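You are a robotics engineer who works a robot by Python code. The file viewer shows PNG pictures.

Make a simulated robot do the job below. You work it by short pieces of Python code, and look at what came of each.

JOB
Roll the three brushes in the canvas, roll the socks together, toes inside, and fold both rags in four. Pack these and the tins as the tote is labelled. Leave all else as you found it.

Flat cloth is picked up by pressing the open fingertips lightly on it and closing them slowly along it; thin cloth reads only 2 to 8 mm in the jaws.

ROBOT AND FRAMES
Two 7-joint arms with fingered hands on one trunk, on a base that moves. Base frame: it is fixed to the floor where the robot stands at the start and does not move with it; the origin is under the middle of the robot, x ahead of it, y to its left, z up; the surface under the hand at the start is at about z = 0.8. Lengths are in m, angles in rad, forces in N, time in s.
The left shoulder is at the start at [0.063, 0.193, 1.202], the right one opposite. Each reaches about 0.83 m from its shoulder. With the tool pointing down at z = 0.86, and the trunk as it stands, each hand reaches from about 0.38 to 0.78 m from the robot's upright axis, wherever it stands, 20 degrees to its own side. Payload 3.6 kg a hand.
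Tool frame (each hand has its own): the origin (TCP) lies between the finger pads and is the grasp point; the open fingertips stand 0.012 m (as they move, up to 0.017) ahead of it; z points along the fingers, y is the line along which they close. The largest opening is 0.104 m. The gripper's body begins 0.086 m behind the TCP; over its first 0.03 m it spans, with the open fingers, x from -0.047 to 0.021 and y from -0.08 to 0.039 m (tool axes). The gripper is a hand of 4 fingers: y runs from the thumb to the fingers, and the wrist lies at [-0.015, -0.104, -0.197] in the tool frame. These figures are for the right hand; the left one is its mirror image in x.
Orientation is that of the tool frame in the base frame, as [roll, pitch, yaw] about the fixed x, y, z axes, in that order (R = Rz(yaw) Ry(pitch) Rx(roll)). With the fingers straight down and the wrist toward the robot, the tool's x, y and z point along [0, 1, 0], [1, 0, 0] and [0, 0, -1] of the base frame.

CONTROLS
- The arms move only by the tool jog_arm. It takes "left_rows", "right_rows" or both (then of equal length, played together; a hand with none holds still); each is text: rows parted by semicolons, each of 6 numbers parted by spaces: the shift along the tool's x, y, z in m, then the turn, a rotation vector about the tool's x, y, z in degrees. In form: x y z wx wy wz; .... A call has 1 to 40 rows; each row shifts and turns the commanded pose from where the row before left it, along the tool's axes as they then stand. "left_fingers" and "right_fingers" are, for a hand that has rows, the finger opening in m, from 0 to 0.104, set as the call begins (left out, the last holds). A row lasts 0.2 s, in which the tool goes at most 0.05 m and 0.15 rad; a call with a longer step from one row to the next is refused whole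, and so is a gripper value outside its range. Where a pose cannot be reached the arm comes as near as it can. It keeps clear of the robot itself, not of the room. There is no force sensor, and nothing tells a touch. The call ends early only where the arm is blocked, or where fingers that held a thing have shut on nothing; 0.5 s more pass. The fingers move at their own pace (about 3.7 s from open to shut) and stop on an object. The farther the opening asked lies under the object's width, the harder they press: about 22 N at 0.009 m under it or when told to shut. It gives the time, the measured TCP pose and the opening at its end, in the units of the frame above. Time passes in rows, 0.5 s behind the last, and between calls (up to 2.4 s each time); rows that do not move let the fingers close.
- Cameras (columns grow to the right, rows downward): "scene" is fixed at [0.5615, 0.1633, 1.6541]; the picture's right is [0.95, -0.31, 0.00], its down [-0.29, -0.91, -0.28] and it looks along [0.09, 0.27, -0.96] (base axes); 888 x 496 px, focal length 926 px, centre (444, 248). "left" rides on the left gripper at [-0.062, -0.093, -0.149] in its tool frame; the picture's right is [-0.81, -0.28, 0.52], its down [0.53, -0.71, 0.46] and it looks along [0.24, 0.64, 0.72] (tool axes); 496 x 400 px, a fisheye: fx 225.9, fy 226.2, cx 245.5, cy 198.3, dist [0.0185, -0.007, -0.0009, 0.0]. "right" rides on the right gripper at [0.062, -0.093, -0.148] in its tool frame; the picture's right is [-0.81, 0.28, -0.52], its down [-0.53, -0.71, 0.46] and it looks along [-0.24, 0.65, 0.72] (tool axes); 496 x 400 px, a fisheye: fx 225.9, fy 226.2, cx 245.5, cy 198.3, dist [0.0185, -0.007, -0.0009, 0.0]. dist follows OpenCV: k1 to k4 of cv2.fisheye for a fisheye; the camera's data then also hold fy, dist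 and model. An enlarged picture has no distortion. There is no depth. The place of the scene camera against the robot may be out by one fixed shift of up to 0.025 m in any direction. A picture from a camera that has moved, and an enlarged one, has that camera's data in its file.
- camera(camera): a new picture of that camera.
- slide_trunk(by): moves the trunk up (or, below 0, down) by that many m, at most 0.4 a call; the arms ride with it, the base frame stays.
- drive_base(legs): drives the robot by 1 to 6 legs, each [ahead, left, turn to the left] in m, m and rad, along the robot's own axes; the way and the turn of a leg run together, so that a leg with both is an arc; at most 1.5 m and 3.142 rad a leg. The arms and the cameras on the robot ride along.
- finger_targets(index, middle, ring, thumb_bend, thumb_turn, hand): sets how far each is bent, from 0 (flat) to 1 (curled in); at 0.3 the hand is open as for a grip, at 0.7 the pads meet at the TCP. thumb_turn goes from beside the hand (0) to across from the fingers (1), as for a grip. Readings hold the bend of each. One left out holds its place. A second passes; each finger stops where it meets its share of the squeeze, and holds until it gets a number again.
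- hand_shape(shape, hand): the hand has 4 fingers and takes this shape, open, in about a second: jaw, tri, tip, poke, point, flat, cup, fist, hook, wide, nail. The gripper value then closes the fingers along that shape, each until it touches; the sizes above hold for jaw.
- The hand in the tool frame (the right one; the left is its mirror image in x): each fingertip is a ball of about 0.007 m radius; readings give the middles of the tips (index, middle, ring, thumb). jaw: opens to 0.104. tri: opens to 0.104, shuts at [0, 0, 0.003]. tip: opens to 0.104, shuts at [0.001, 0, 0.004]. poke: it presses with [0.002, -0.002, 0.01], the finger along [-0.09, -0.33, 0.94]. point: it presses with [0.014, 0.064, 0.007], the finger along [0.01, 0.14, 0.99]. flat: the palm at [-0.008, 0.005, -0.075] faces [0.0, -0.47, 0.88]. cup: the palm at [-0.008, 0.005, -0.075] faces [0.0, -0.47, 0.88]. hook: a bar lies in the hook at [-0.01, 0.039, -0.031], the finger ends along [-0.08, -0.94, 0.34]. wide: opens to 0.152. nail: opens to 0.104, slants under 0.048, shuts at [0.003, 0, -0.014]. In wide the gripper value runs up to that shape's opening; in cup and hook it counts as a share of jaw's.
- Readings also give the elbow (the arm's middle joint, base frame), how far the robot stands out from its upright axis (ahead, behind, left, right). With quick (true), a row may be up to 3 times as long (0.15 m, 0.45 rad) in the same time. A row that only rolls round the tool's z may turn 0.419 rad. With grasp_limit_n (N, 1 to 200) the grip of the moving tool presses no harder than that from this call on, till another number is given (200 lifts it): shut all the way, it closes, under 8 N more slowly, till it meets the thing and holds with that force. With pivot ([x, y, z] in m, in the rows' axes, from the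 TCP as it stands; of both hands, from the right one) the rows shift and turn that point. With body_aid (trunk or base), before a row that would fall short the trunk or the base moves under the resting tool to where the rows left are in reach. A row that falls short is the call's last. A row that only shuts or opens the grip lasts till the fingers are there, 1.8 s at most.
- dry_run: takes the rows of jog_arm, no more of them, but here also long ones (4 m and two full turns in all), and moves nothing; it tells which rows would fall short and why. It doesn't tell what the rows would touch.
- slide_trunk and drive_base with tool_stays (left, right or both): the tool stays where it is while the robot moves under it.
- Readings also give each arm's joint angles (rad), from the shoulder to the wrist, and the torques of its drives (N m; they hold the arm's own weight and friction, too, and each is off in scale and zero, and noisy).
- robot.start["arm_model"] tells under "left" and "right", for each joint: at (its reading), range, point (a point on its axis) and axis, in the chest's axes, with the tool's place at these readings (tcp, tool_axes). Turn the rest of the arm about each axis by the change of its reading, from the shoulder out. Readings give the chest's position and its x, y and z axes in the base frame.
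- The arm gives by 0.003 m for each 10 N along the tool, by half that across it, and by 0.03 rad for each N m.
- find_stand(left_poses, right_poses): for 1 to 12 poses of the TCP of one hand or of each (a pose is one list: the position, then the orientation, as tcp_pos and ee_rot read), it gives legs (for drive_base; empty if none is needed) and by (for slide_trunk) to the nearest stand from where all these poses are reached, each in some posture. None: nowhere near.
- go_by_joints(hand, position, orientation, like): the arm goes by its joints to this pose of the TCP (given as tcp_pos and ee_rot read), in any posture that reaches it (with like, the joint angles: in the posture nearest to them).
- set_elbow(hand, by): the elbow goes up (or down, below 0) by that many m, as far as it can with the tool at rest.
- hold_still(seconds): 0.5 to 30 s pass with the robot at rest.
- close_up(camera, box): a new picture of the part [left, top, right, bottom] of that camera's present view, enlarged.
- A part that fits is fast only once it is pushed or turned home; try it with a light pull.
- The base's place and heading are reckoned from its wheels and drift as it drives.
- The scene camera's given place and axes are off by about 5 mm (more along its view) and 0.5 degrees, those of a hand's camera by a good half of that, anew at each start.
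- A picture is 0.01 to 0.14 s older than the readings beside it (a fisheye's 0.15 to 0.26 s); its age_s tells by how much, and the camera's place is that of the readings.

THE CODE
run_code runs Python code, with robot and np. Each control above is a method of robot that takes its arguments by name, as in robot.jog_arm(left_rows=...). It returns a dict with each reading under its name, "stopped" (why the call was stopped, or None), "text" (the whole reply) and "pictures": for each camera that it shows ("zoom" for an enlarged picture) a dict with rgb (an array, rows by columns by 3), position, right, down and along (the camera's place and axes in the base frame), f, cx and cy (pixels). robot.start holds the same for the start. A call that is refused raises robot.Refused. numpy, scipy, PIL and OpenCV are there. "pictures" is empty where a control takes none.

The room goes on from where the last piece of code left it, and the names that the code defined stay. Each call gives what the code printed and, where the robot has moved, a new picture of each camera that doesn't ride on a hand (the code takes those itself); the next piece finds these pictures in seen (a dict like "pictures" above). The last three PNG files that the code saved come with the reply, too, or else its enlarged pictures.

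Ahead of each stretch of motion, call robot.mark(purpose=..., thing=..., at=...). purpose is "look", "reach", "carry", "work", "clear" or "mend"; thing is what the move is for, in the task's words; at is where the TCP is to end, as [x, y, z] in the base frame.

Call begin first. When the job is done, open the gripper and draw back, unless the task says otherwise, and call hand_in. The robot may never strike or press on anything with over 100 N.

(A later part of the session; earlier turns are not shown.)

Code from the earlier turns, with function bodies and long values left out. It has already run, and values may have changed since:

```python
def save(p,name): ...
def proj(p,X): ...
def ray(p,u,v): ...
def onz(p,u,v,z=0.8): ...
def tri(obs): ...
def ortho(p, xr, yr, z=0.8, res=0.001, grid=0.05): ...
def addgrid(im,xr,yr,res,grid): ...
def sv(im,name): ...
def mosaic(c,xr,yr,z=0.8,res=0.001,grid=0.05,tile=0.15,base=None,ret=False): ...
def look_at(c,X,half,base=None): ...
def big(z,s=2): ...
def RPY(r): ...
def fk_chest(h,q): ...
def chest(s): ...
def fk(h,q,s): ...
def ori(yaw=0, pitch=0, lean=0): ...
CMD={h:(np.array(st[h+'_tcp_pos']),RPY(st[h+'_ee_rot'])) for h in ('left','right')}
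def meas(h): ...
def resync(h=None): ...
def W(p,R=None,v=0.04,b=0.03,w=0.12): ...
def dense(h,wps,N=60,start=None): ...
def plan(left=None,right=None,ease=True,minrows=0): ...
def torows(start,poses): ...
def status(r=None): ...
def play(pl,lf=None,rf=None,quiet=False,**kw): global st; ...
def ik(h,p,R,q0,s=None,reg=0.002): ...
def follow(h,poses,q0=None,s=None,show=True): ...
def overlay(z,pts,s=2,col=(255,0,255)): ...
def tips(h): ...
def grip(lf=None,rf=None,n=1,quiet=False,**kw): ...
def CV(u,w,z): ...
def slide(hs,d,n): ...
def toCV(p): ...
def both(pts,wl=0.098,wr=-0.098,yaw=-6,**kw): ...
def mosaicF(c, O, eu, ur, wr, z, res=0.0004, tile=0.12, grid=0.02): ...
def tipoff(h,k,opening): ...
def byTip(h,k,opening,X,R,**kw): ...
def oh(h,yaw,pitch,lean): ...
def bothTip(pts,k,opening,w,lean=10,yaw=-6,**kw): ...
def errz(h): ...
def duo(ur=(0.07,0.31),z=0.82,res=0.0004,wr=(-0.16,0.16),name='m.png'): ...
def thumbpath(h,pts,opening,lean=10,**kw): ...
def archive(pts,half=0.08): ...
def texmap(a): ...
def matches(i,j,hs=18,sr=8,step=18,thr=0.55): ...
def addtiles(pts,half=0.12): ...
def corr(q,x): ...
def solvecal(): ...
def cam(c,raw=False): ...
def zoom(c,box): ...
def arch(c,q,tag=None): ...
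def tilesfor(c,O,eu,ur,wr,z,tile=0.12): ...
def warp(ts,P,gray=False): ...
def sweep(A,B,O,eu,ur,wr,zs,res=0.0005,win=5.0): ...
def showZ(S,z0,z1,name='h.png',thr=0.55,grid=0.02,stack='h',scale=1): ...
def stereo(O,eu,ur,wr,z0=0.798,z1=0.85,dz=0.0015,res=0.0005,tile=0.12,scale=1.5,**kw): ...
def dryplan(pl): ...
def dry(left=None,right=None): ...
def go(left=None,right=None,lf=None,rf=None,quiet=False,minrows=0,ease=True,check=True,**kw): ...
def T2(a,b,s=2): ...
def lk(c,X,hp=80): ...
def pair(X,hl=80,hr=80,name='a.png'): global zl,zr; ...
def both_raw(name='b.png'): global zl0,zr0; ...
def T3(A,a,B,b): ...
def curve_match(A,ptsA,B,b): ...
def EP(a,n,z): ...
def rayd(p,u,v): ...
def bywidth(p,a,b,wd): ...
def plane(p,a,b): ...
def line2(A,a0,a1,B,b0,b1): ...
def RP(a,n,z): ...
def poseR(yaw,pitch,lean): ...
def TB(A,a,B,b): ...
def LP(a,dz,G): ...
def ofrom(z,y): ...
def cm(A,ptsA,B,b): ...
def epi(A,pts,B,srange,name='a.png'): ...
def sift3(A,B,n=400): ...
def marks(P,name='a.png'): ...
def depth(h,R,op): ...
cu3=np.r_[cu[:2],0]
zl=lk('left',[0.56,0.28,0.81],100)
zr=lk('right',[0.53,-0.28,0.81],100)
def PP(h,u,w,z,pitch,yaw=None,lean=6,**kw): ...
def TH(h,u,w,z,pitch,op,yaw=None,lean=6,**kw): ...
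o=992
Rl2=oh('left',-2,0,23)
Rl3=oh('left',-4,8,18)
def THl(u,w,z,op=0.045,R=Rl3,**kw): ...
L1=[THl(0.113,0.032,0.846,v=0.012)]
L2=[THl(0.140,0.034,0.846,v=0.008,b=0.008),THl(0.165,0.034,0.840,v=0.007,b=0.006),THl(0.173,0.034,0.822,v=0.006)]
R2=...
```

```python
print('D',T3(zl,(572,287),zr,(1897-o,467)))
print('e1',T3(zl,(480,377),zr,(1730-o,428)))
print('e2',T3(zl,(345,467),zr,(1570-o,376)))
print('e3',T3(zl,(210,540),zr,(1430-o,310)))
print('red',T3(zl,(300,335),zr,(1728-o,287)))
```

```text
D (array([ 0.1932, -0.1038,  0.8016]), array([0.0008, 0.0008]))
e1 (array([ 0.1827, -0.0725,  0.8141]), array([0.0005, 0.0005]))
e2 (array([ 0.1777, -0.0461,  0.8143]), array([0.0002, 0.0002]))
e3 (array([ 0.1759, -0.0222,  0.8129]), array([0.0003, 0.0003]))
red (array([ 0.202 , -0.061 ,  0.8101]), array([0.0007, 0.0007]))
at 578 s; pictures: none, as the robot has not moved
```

```python
Rl_=oh('left',-5,0,8); dl=depth('left',Rl_,0.088); print(dl)
z_=0.8100+max(dl.values())
pl_=CV(0.160,0.013,z_)
L=[W(pl_+[0,0.01,0.045],Rl_,v=0.025,b=0.012),W(pl_,Rl_,v=0.012)]
Rr=[W(CV(0.255,-0.095,0.875),oh('right',8,15,14),v=0.01)]
if dry(L,Rr):
    robot.mark(purpose='mend',thing='red brush',at=list(pl_))
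    go(left=L,right=Rr,lf=0.09,rf=0.02)
    print([np.round(toCV(t),4) for t in tips('left')])
    robot.mark(purpose='work',thing='red brush',at=list(CV(0.146,0.013,z_)))
    try: go(left=[W(CV(0.146,0.013,z_),Rl_,v=0.0016)],lf=0.051,grasp_limit_n=3)
    except RuntimeError as e: print(e)
    print([np.round(toCV(t),4) for t in tips('left')])
    pair(CV(0.16,0.01,0.815),105,105)
```

```text
{'index': 0.0031, 'middle': 0.0055, 'ring': 0.0039, 'thumb': 0.003}
left: p=[ 0.4971 -0.0075  0.8148] err=[ 0.6  0.3 -0.7]mm 0.3deg open=0.0916 q=[ 1.49  0.49 -1.58  1.82  0.43 -1.18  1.49]
right: p=[ 0.5794 -0.1251  0.8759] err=[-0.3  0.   0.9]mm 0.2deg open=0.0223 q=[ 1.73  0.89 -1.78  1.82  0.32 -0.61  1.56]
t 580.6 stopped None chest [0.0443, 0.0001, 1.2111] base [-0.0002, 0.001, 0.001]
[array([0.2131, 0.0082, 0.8126]), array([0.2129, 0.0243, 0.8093]), array([0.2118, 0.0423, 0.8115]), array([0.1081, 0.0119, 0.8113])]
left: p=[ 0.4834 -0.0067  0.8154] err=[ 0.8 -0.4 -0.1]mm 0.3deg open=0.0483 q=[ 1.47  0.51 -1.58  1.87  0.4  -1.22  1.51]
right: p=[ 0.5794 -0.1251  0.8749] err=[-0.3  0.  -0.1]mm 0.2deg open=0.0223 q=[ 1.73  0.89 -1.77  1.82  0.32 -0.61  1.56]
t 583.7 stopped None chest [0.0444, -0.0, 1.2111] base [-0.0002, 0.001, 0.001]
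[array([0.1781, 0.0061, 0.8119]), array([0.1772, 0.0231, 0.8111]), array([0.175, 0.041, 0.812]), array([0.1121, 0.0119, 0.811 ])]
right pic starts at col 992 (992, 992, 3) (992, 992, 3)
at 584 s; pictures: scene, a.png
```

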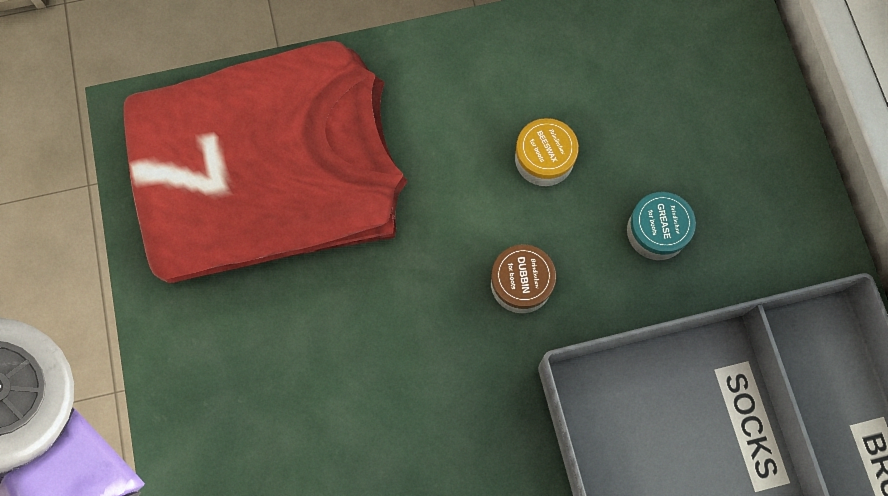

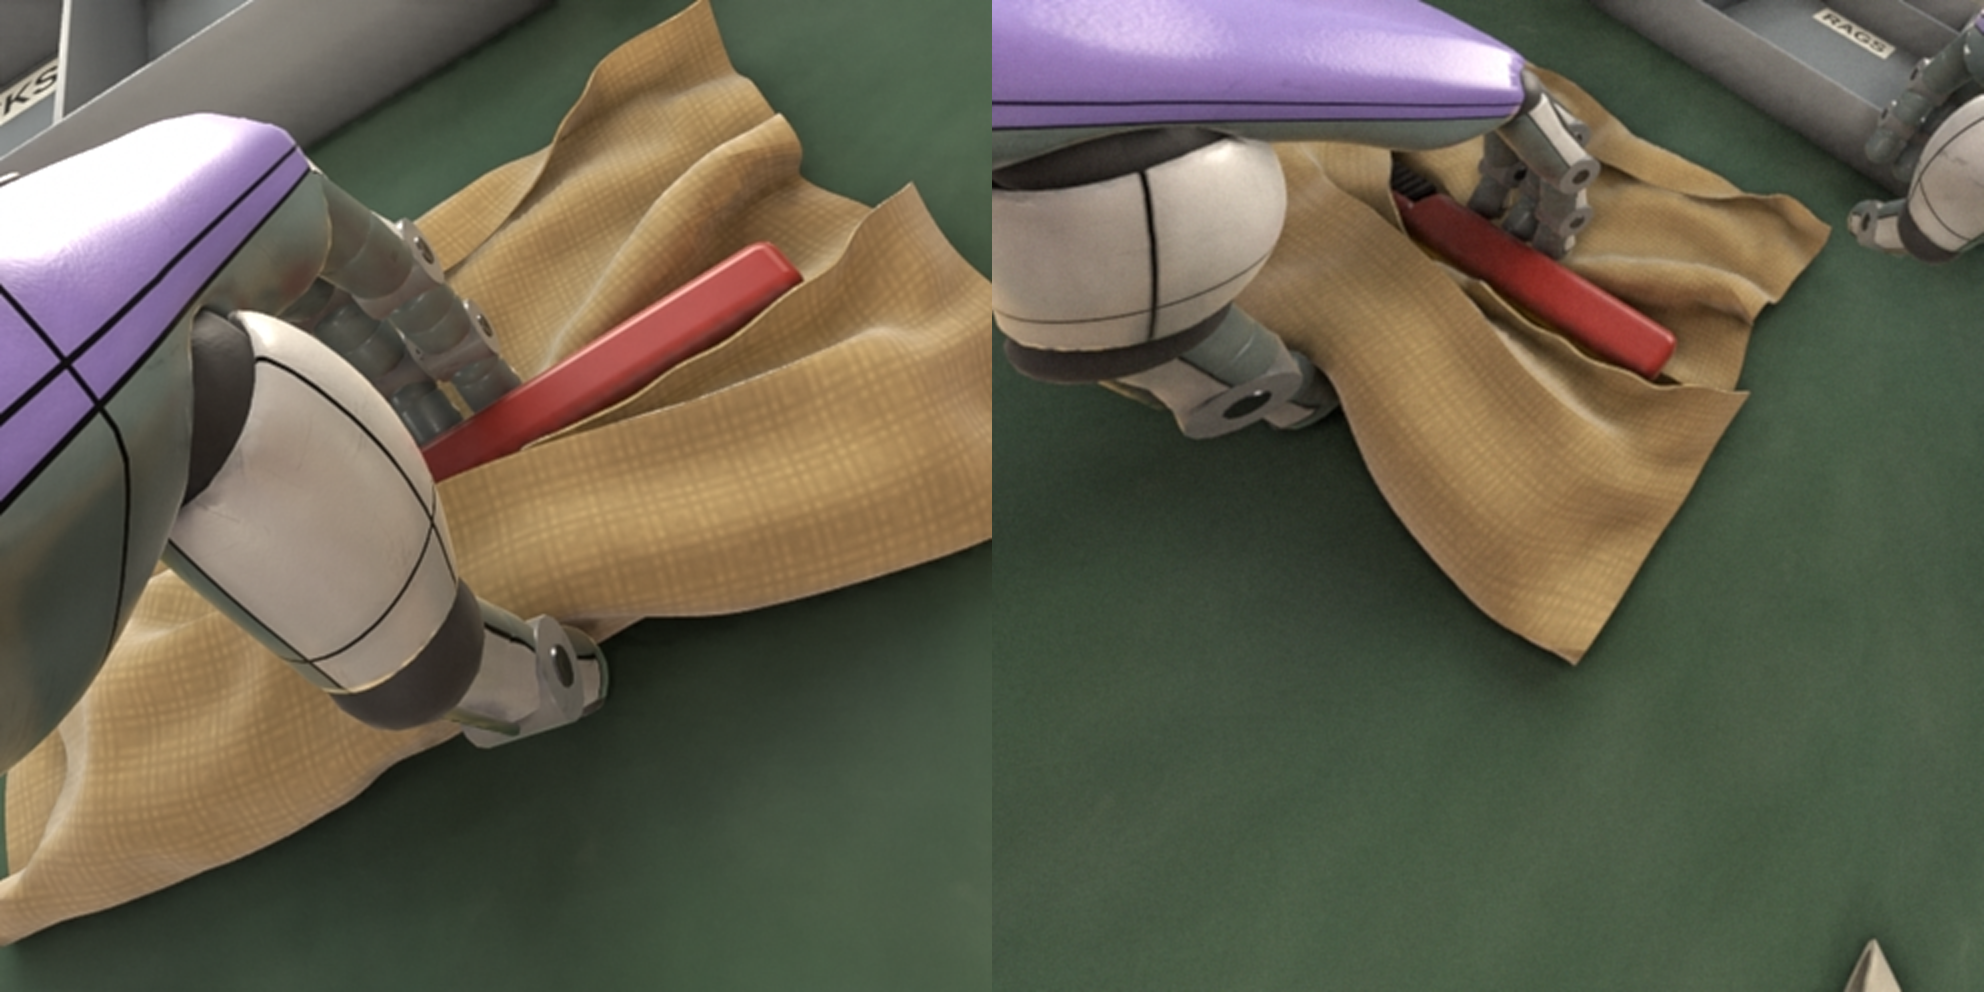

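```python
duo(ur=(0.07,0.31),z=0.812,res=0.0003,wr=(-0.12,0.17))
pair(CV(0.165,-0.04,0.815),60,50)
```

```text
right pic starts at col 992 (992, 992, 3) (992, 992, 3)
at 584 s; pictures: m.png, a.png
```

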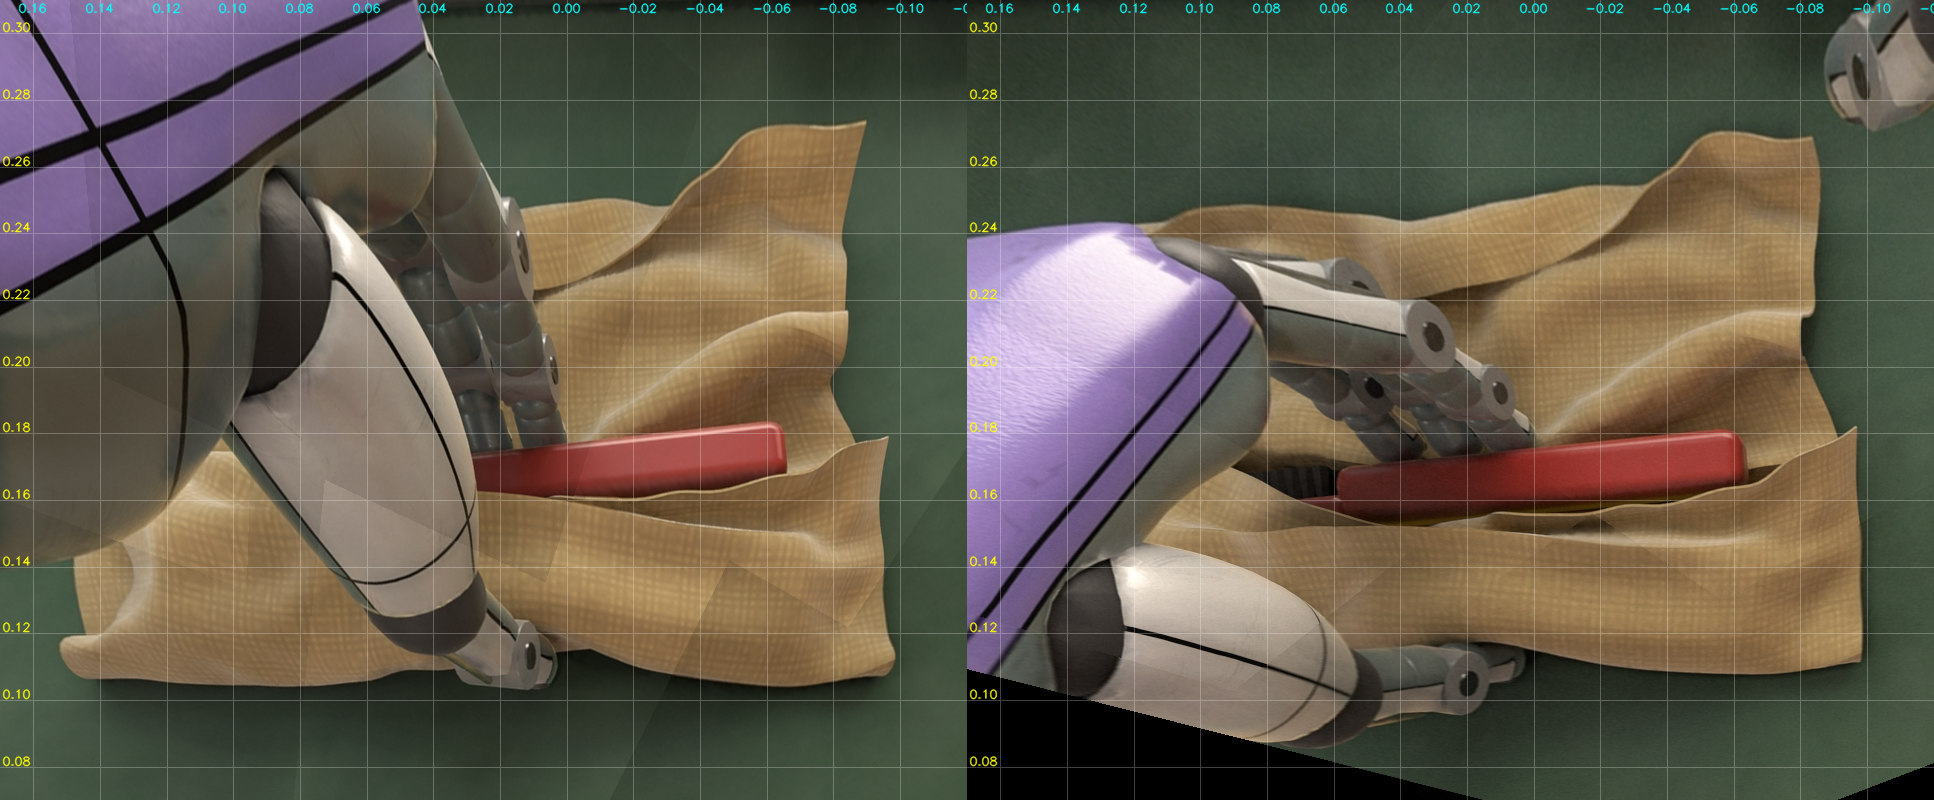

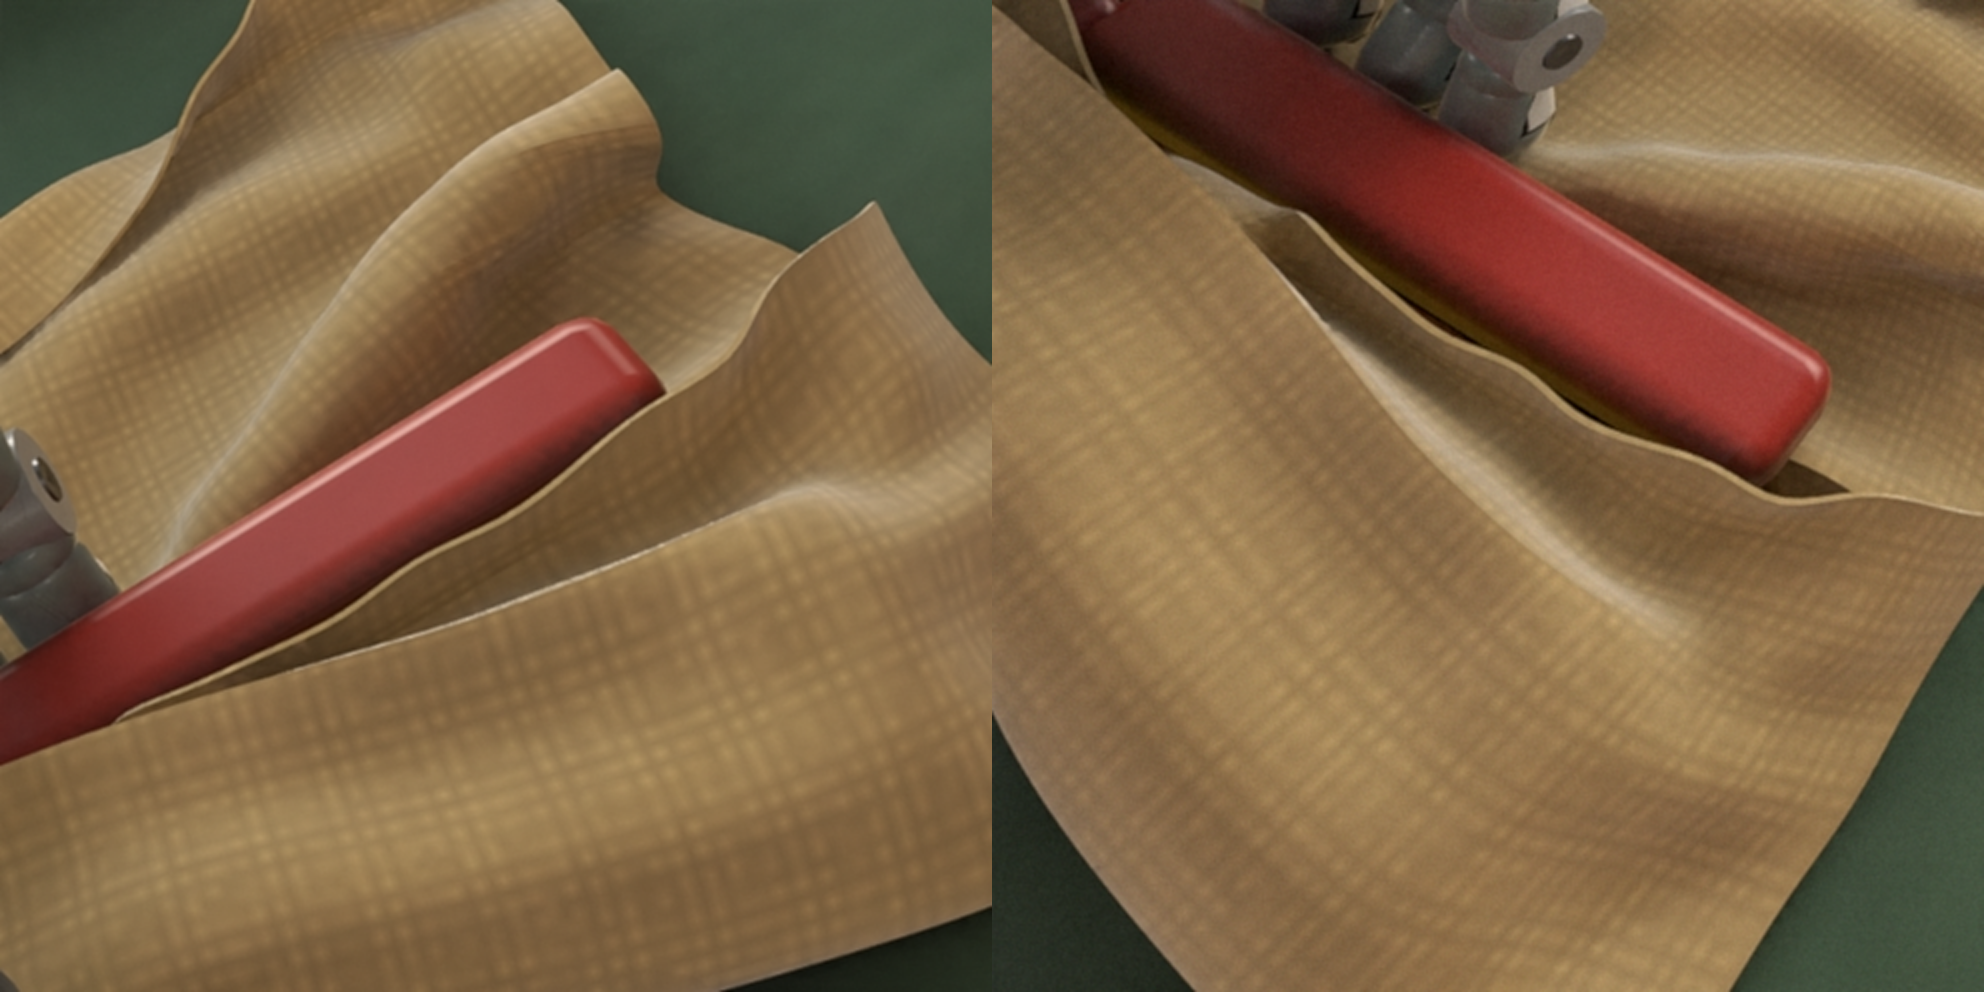

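```python
Rr_=oh('right',-24,2,12); dr=depth('right',Rr_,0.04)
pr_=CV(0.167,-0.089,0.8085+max(dr.values()))
L=[W(CMD['left'][0]+[0,0,0.008],CMD['left'][1],v=0.004,b=0.003),W(CMD['left'][0]+[0,0.005,0.045],CMD['left'][1],v=0.015,b=0.015),W(CV(0.17,0.115,0.87),oh('left',-6,0,12),v=0.03)]
Rr=[W(pr_+[0,0,0.04],Rr_,v=0.025,b=0.012),W(pr_,Rr_,v=0.012)]
robot.mark(purpose='clear',thing='brushes',at=list(L[-1]['p']))
try: go(left=L,lf=0.062,grasp_limit_n=15,quiet=True)
except RuntimeError as e: print(e)
robot.mark(purpose='mend',thing='canvas flap',at=list(pr_))
go(right=Rr,rf=0.04)
print([np.round(toCV(t),4) for t in tips('right')])
pair(CV(0.16,-0.05,0.815),70,80)
duo(ur=(0.07,0.31),z=0.812,res=0.0003,wr=(-0.12,0.17))
```

```text
left: p=[0.5177 0.0928 0.8704] err=[0.6 0.2 0.4]mm 0.5deg open=0.0634 q=[ 1.58  0.83 -1.5   1.95  0.66 -1.    1.29]
right: p=[ 0.4926 -0.1099  0.814 ] err=[-0.2  0.1  0.3]mm 0.1deg open=0.0399 q=[ 1.56  0.73 -1.73  1.99  0.33 -1.34  2.03]
t 588.6 stopped None chest [0.0442, -0.0, 1.2111] base [-0.0002, 0.001, 0.001]
[array([ 0.1947, -0.0908,  0.8125]), array([ 0.1895, -0.1072,  0.8095]), array([ 0.1841, -0.1232,  0.8092]), array([ 0.1403, -0.0803,  0.8103])]
right pic starts at col 992 (992, 992, 3) (992, 992, 3)
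at 589 s; pictures: scene, a.png, m.png
```

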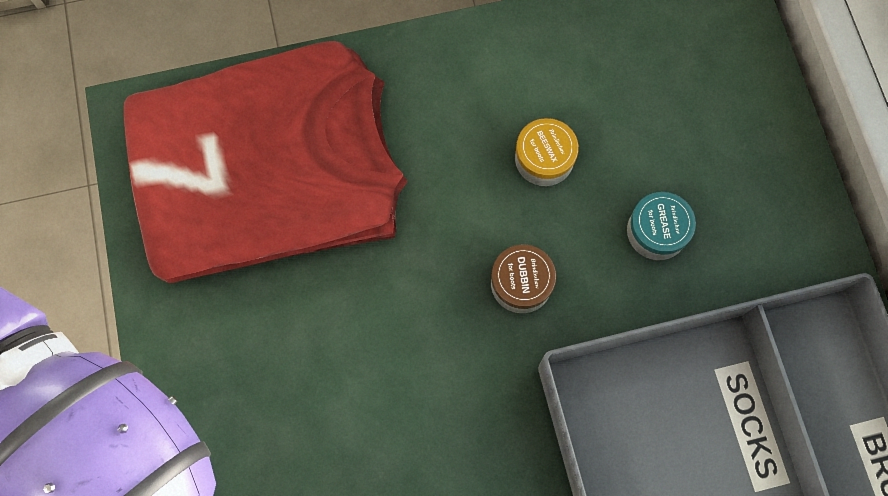

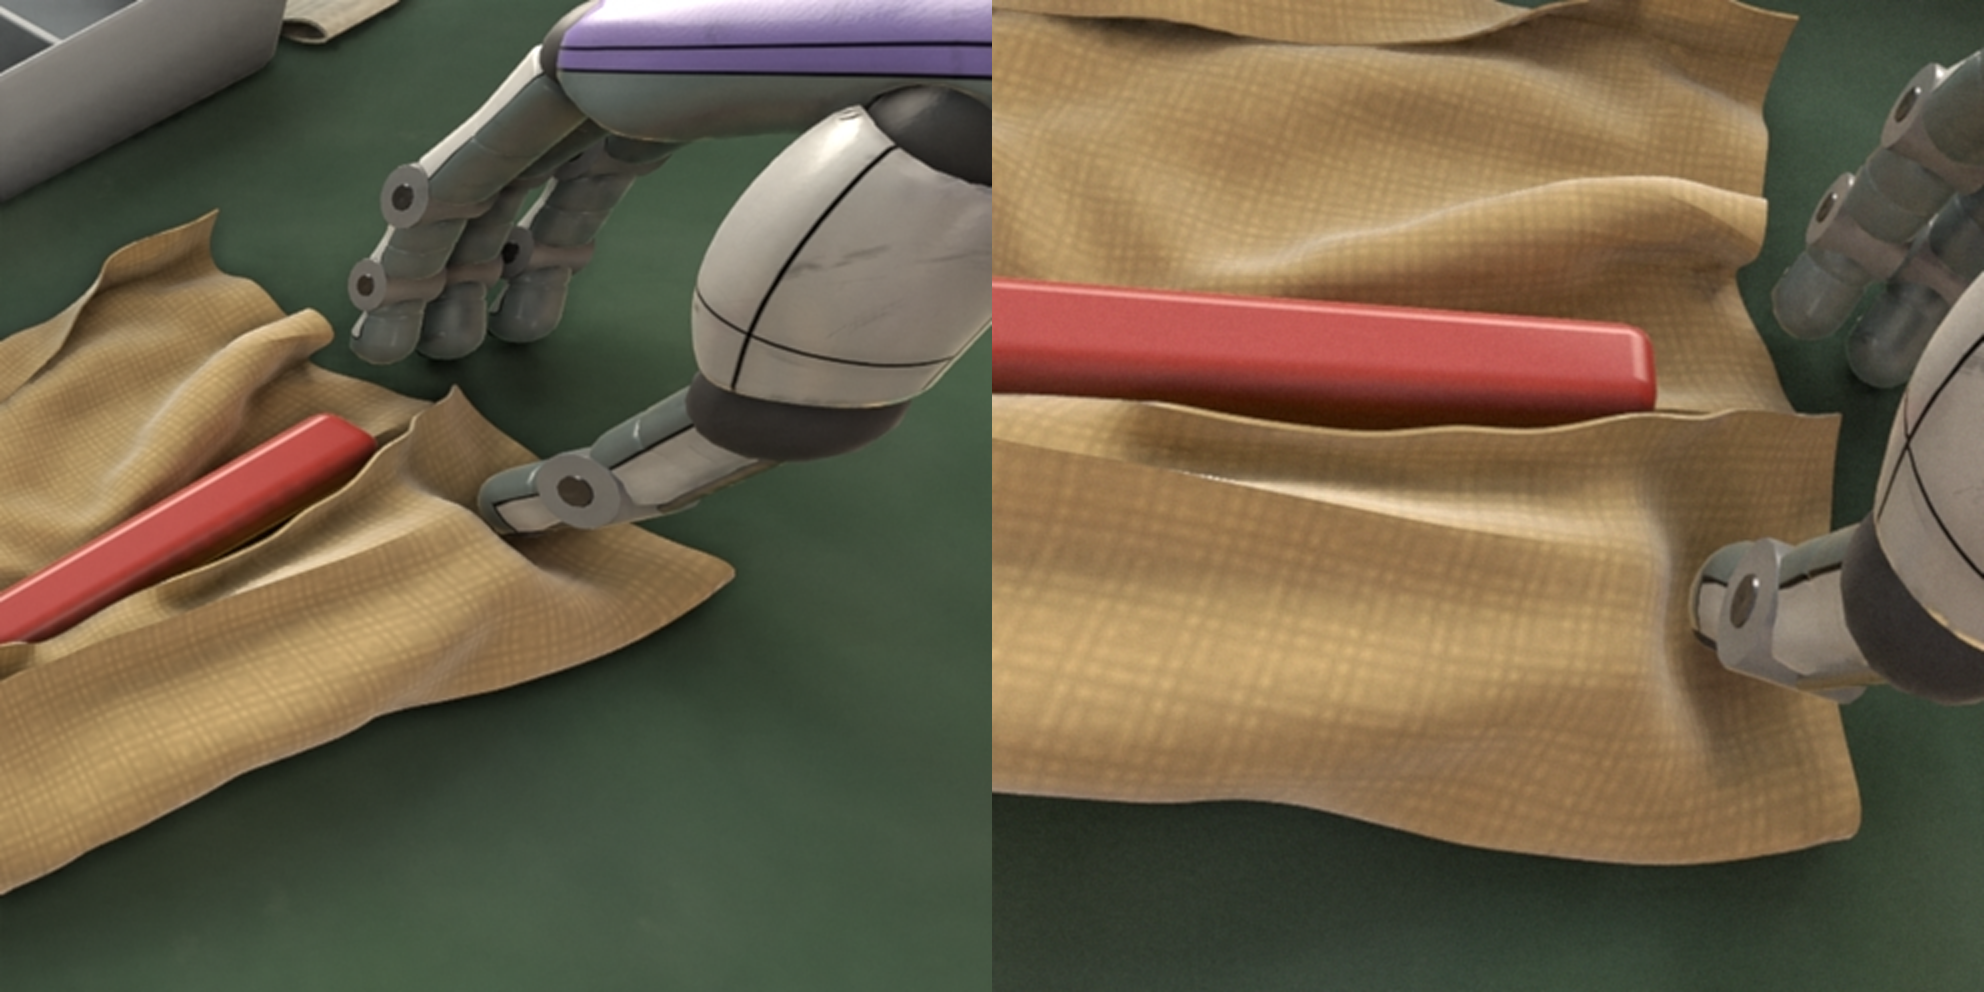

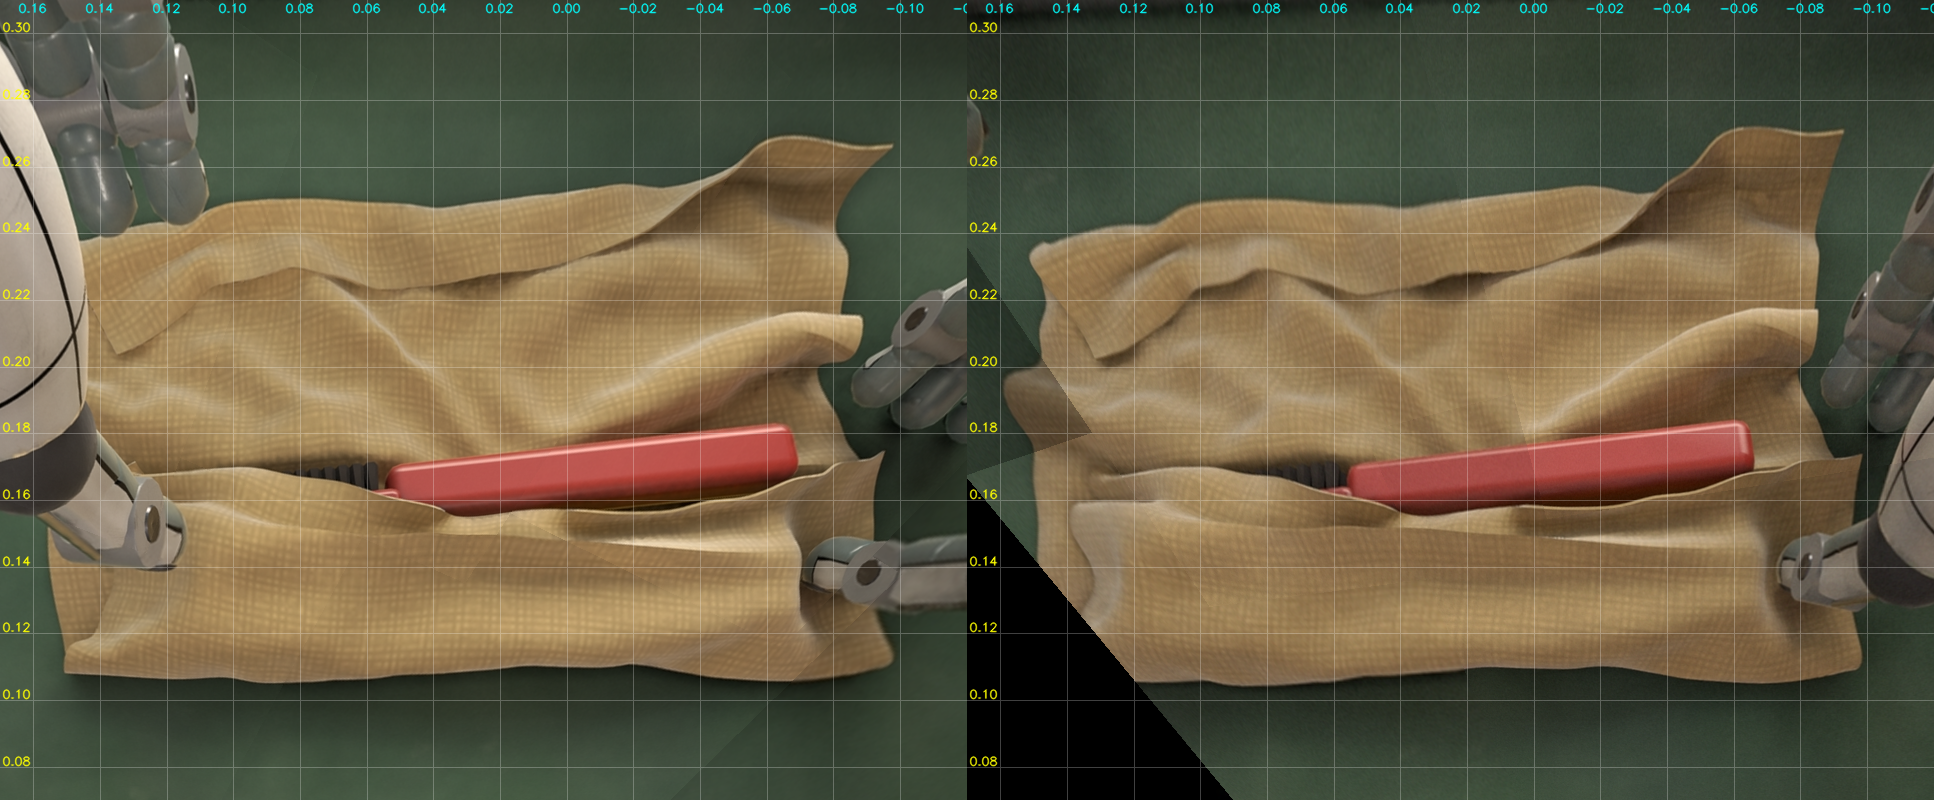

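```python
robot.mark(purpose='work',thing='canvas flap',at=list(CV(0.165,-0.098,0.845)))
go(right=[W(pr_+[0,0,0.0008]-0.003*cu3,Rr_,v=0.002)],rf=0.0,grasp_limit_n=15,quiet=True)
grip(rf=0.0,n=1)
try: go(right=[W(CV(0.160,-0.094,0.832),Rr_,v=0.008,b=0.008),W(CV(0.168,-0.099,0.848),oh('right',-15,-8,14),v=0.008)])
except RuntimeError as e: print(e)
pair(CV(0.155,0.02,0.82),105,105)
duo(ur=(0.07,0.31),z=0.815,res=0.0003,wr=(-0.12,0.17))
```

```text
left: p=[0.5178 0.0929 0.8704] err=[0.7 0.3 0.4]mm 0.5deg open=0.0634 q=[ 1.58  0.83 -1.5   1.95  0.66 -1.    1.29]
right: p=[ 0.4903 -0.1098  0.8151] err=[ 0.5 -0.1  0.6]mm 0.1deg open=0.0 q=[ 1.55  0.73 -1.73  2.    0.32 -1.35  2.03]
t 592.4 stopped None chest [0.0443, -0.0, 1.2111] base [-0.0002, 0.001, 0.001]
left: p=[0.5177 0.0928 0.8703] err=[0.6 0.2 0.3]mm 0.5deg open=0.0634 q=[ 1.58  0.83 -1.51  1.95  0.66 -1.    1.29]
right: p=[ 0.4931 -0.12    0.8478] err=[ 0.4  0.  -0.2]mm 0.2deg open=0.0 q=[ 1.68  0.85 -1.69  2.    0.67 -1.11  1.74]
t 594.3 stopped None chest [0.0442, -0.0, 1.2113] base [-0.0002, 0.001, 0.001]
right pic starts at col 992 (992, 992, 3) (992, 992, 3)
at 594 s; pictures: scene, a.png, m.png
```

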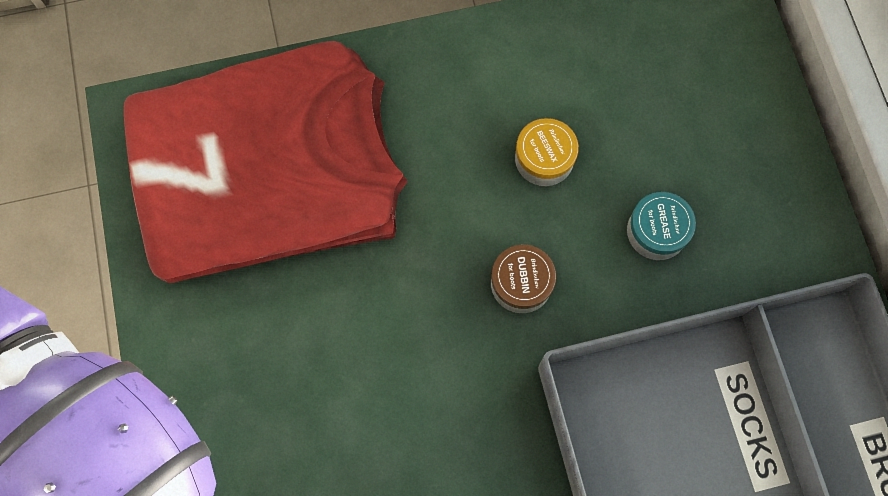

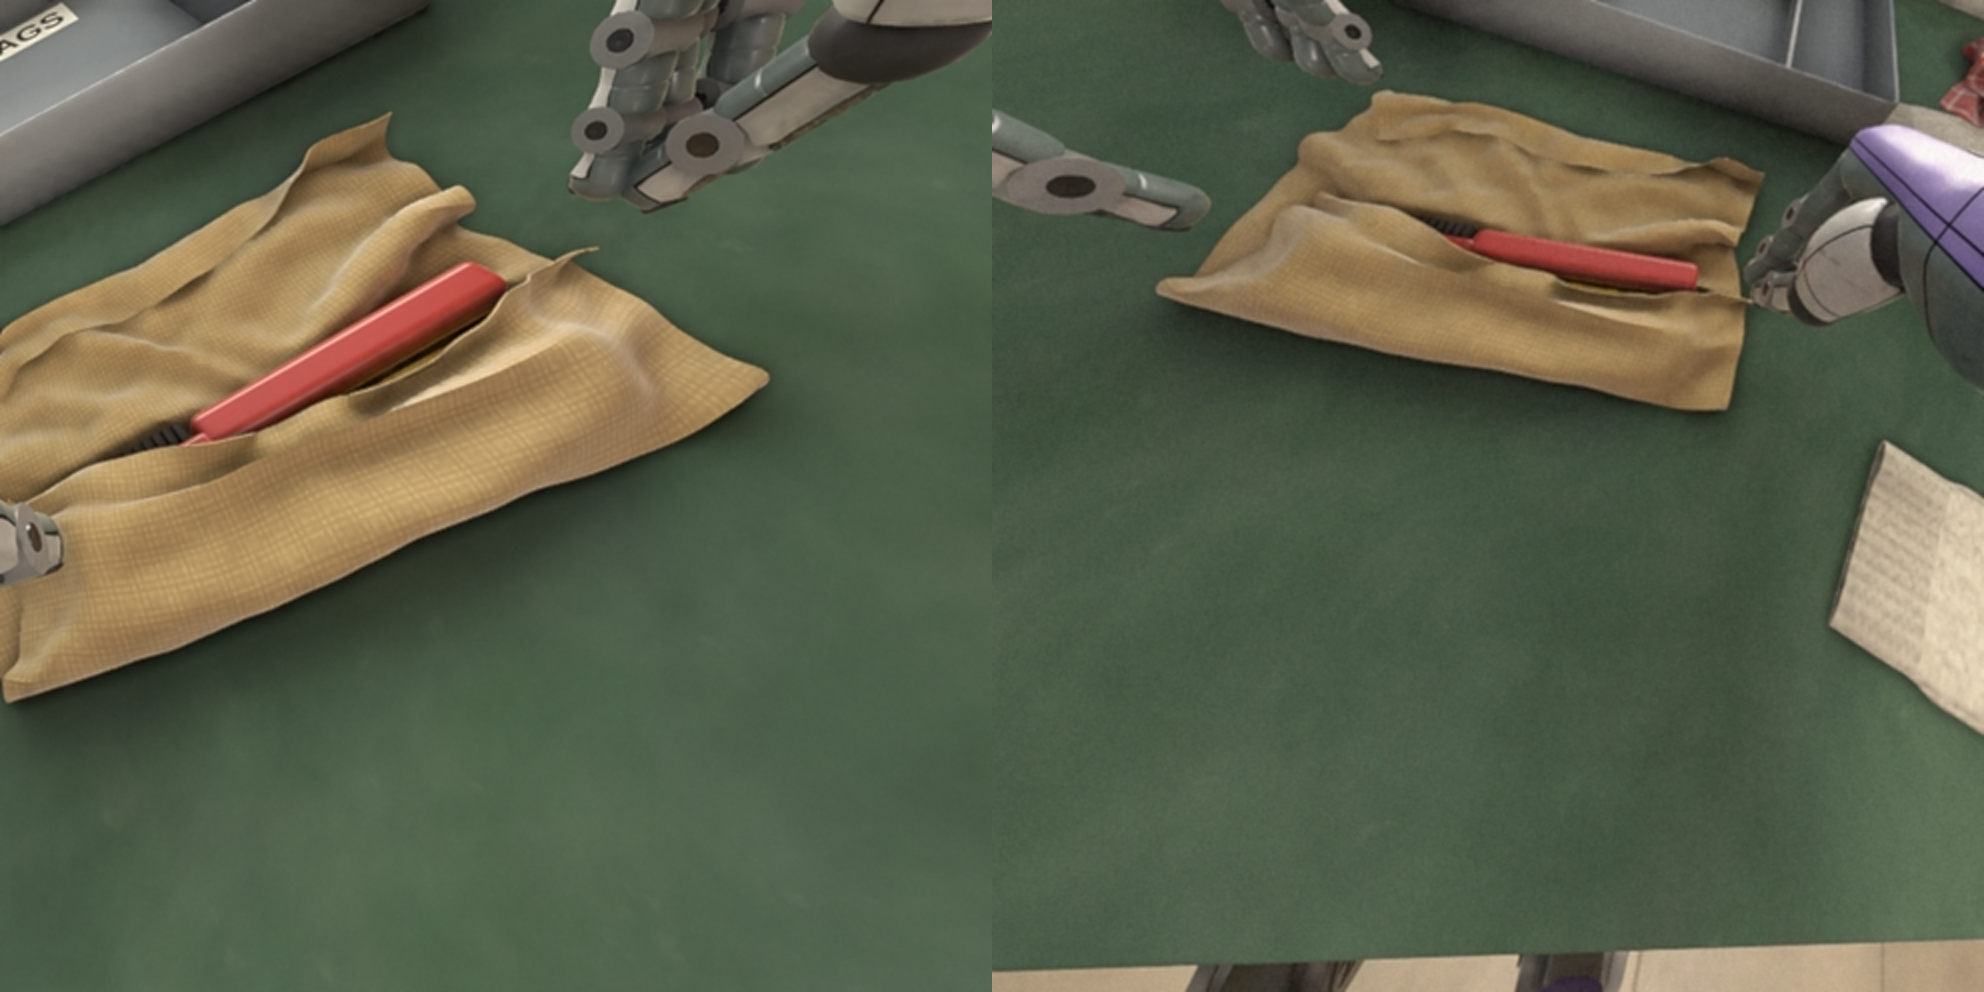

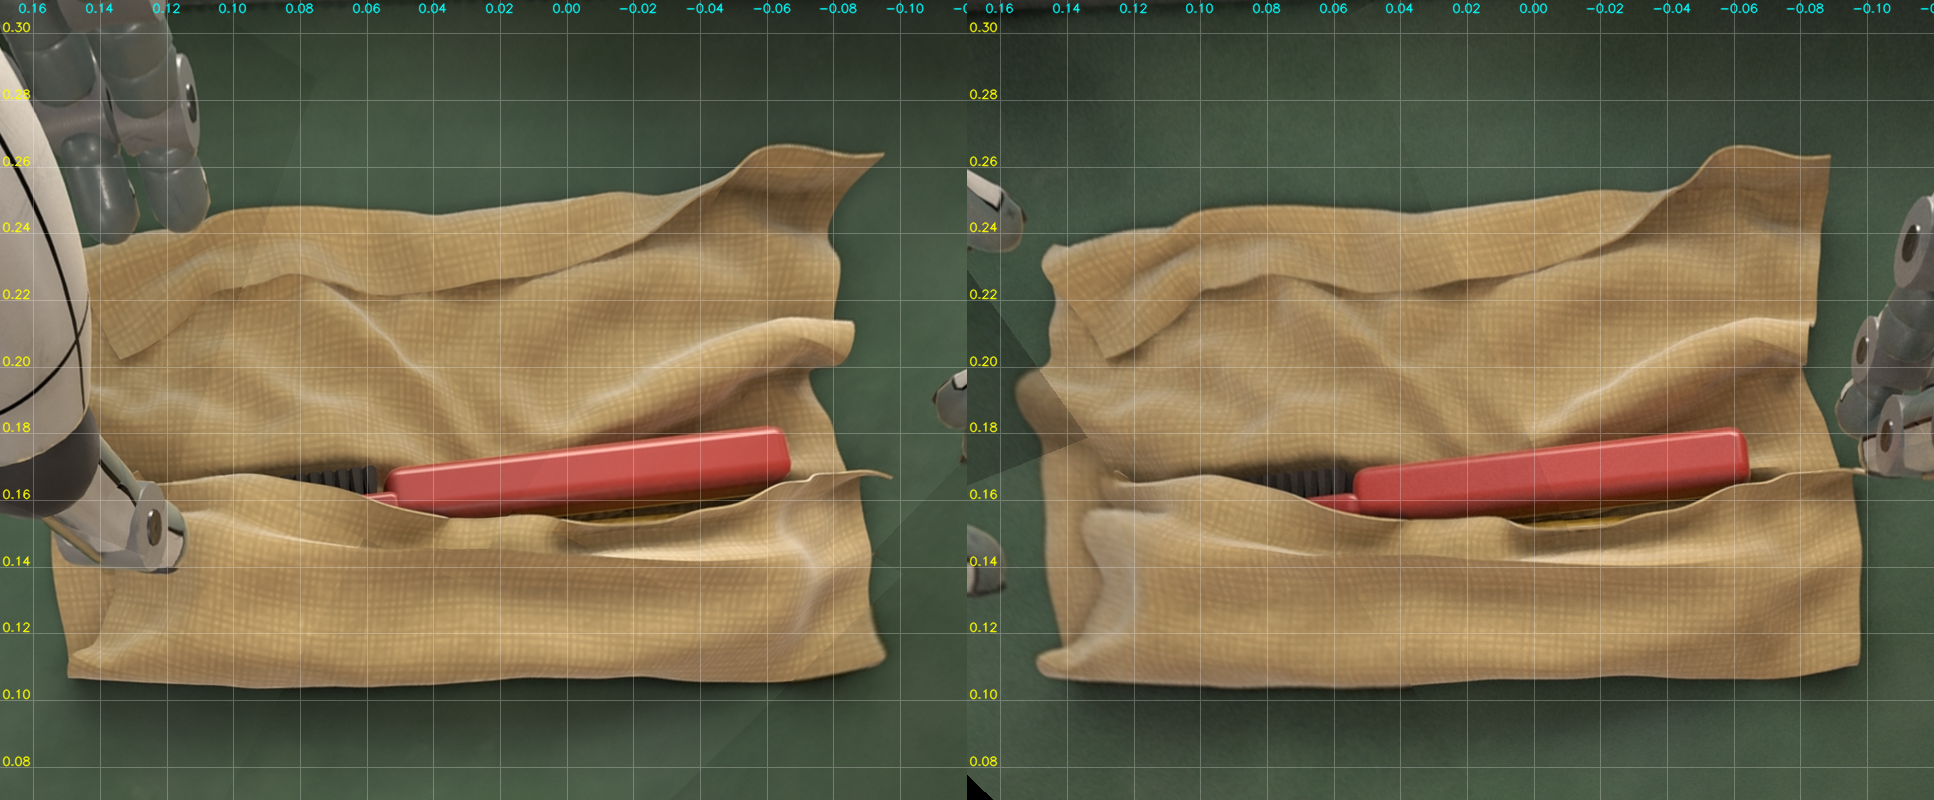

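```python
pair(CV(0.162,-0.075,0.815),32,40,name='b.png'); zlD,zrD=zl,zr
pair(CV(0.16,0.10,0.815),45,30)
```

```text
right pic starts at col 992 (992, 992, 3) (992, 992, 3)
right pic starts at col 992 (992, 992, 3) (992, 992, 3)
at 594 s; pictures: b.png, a.png
```

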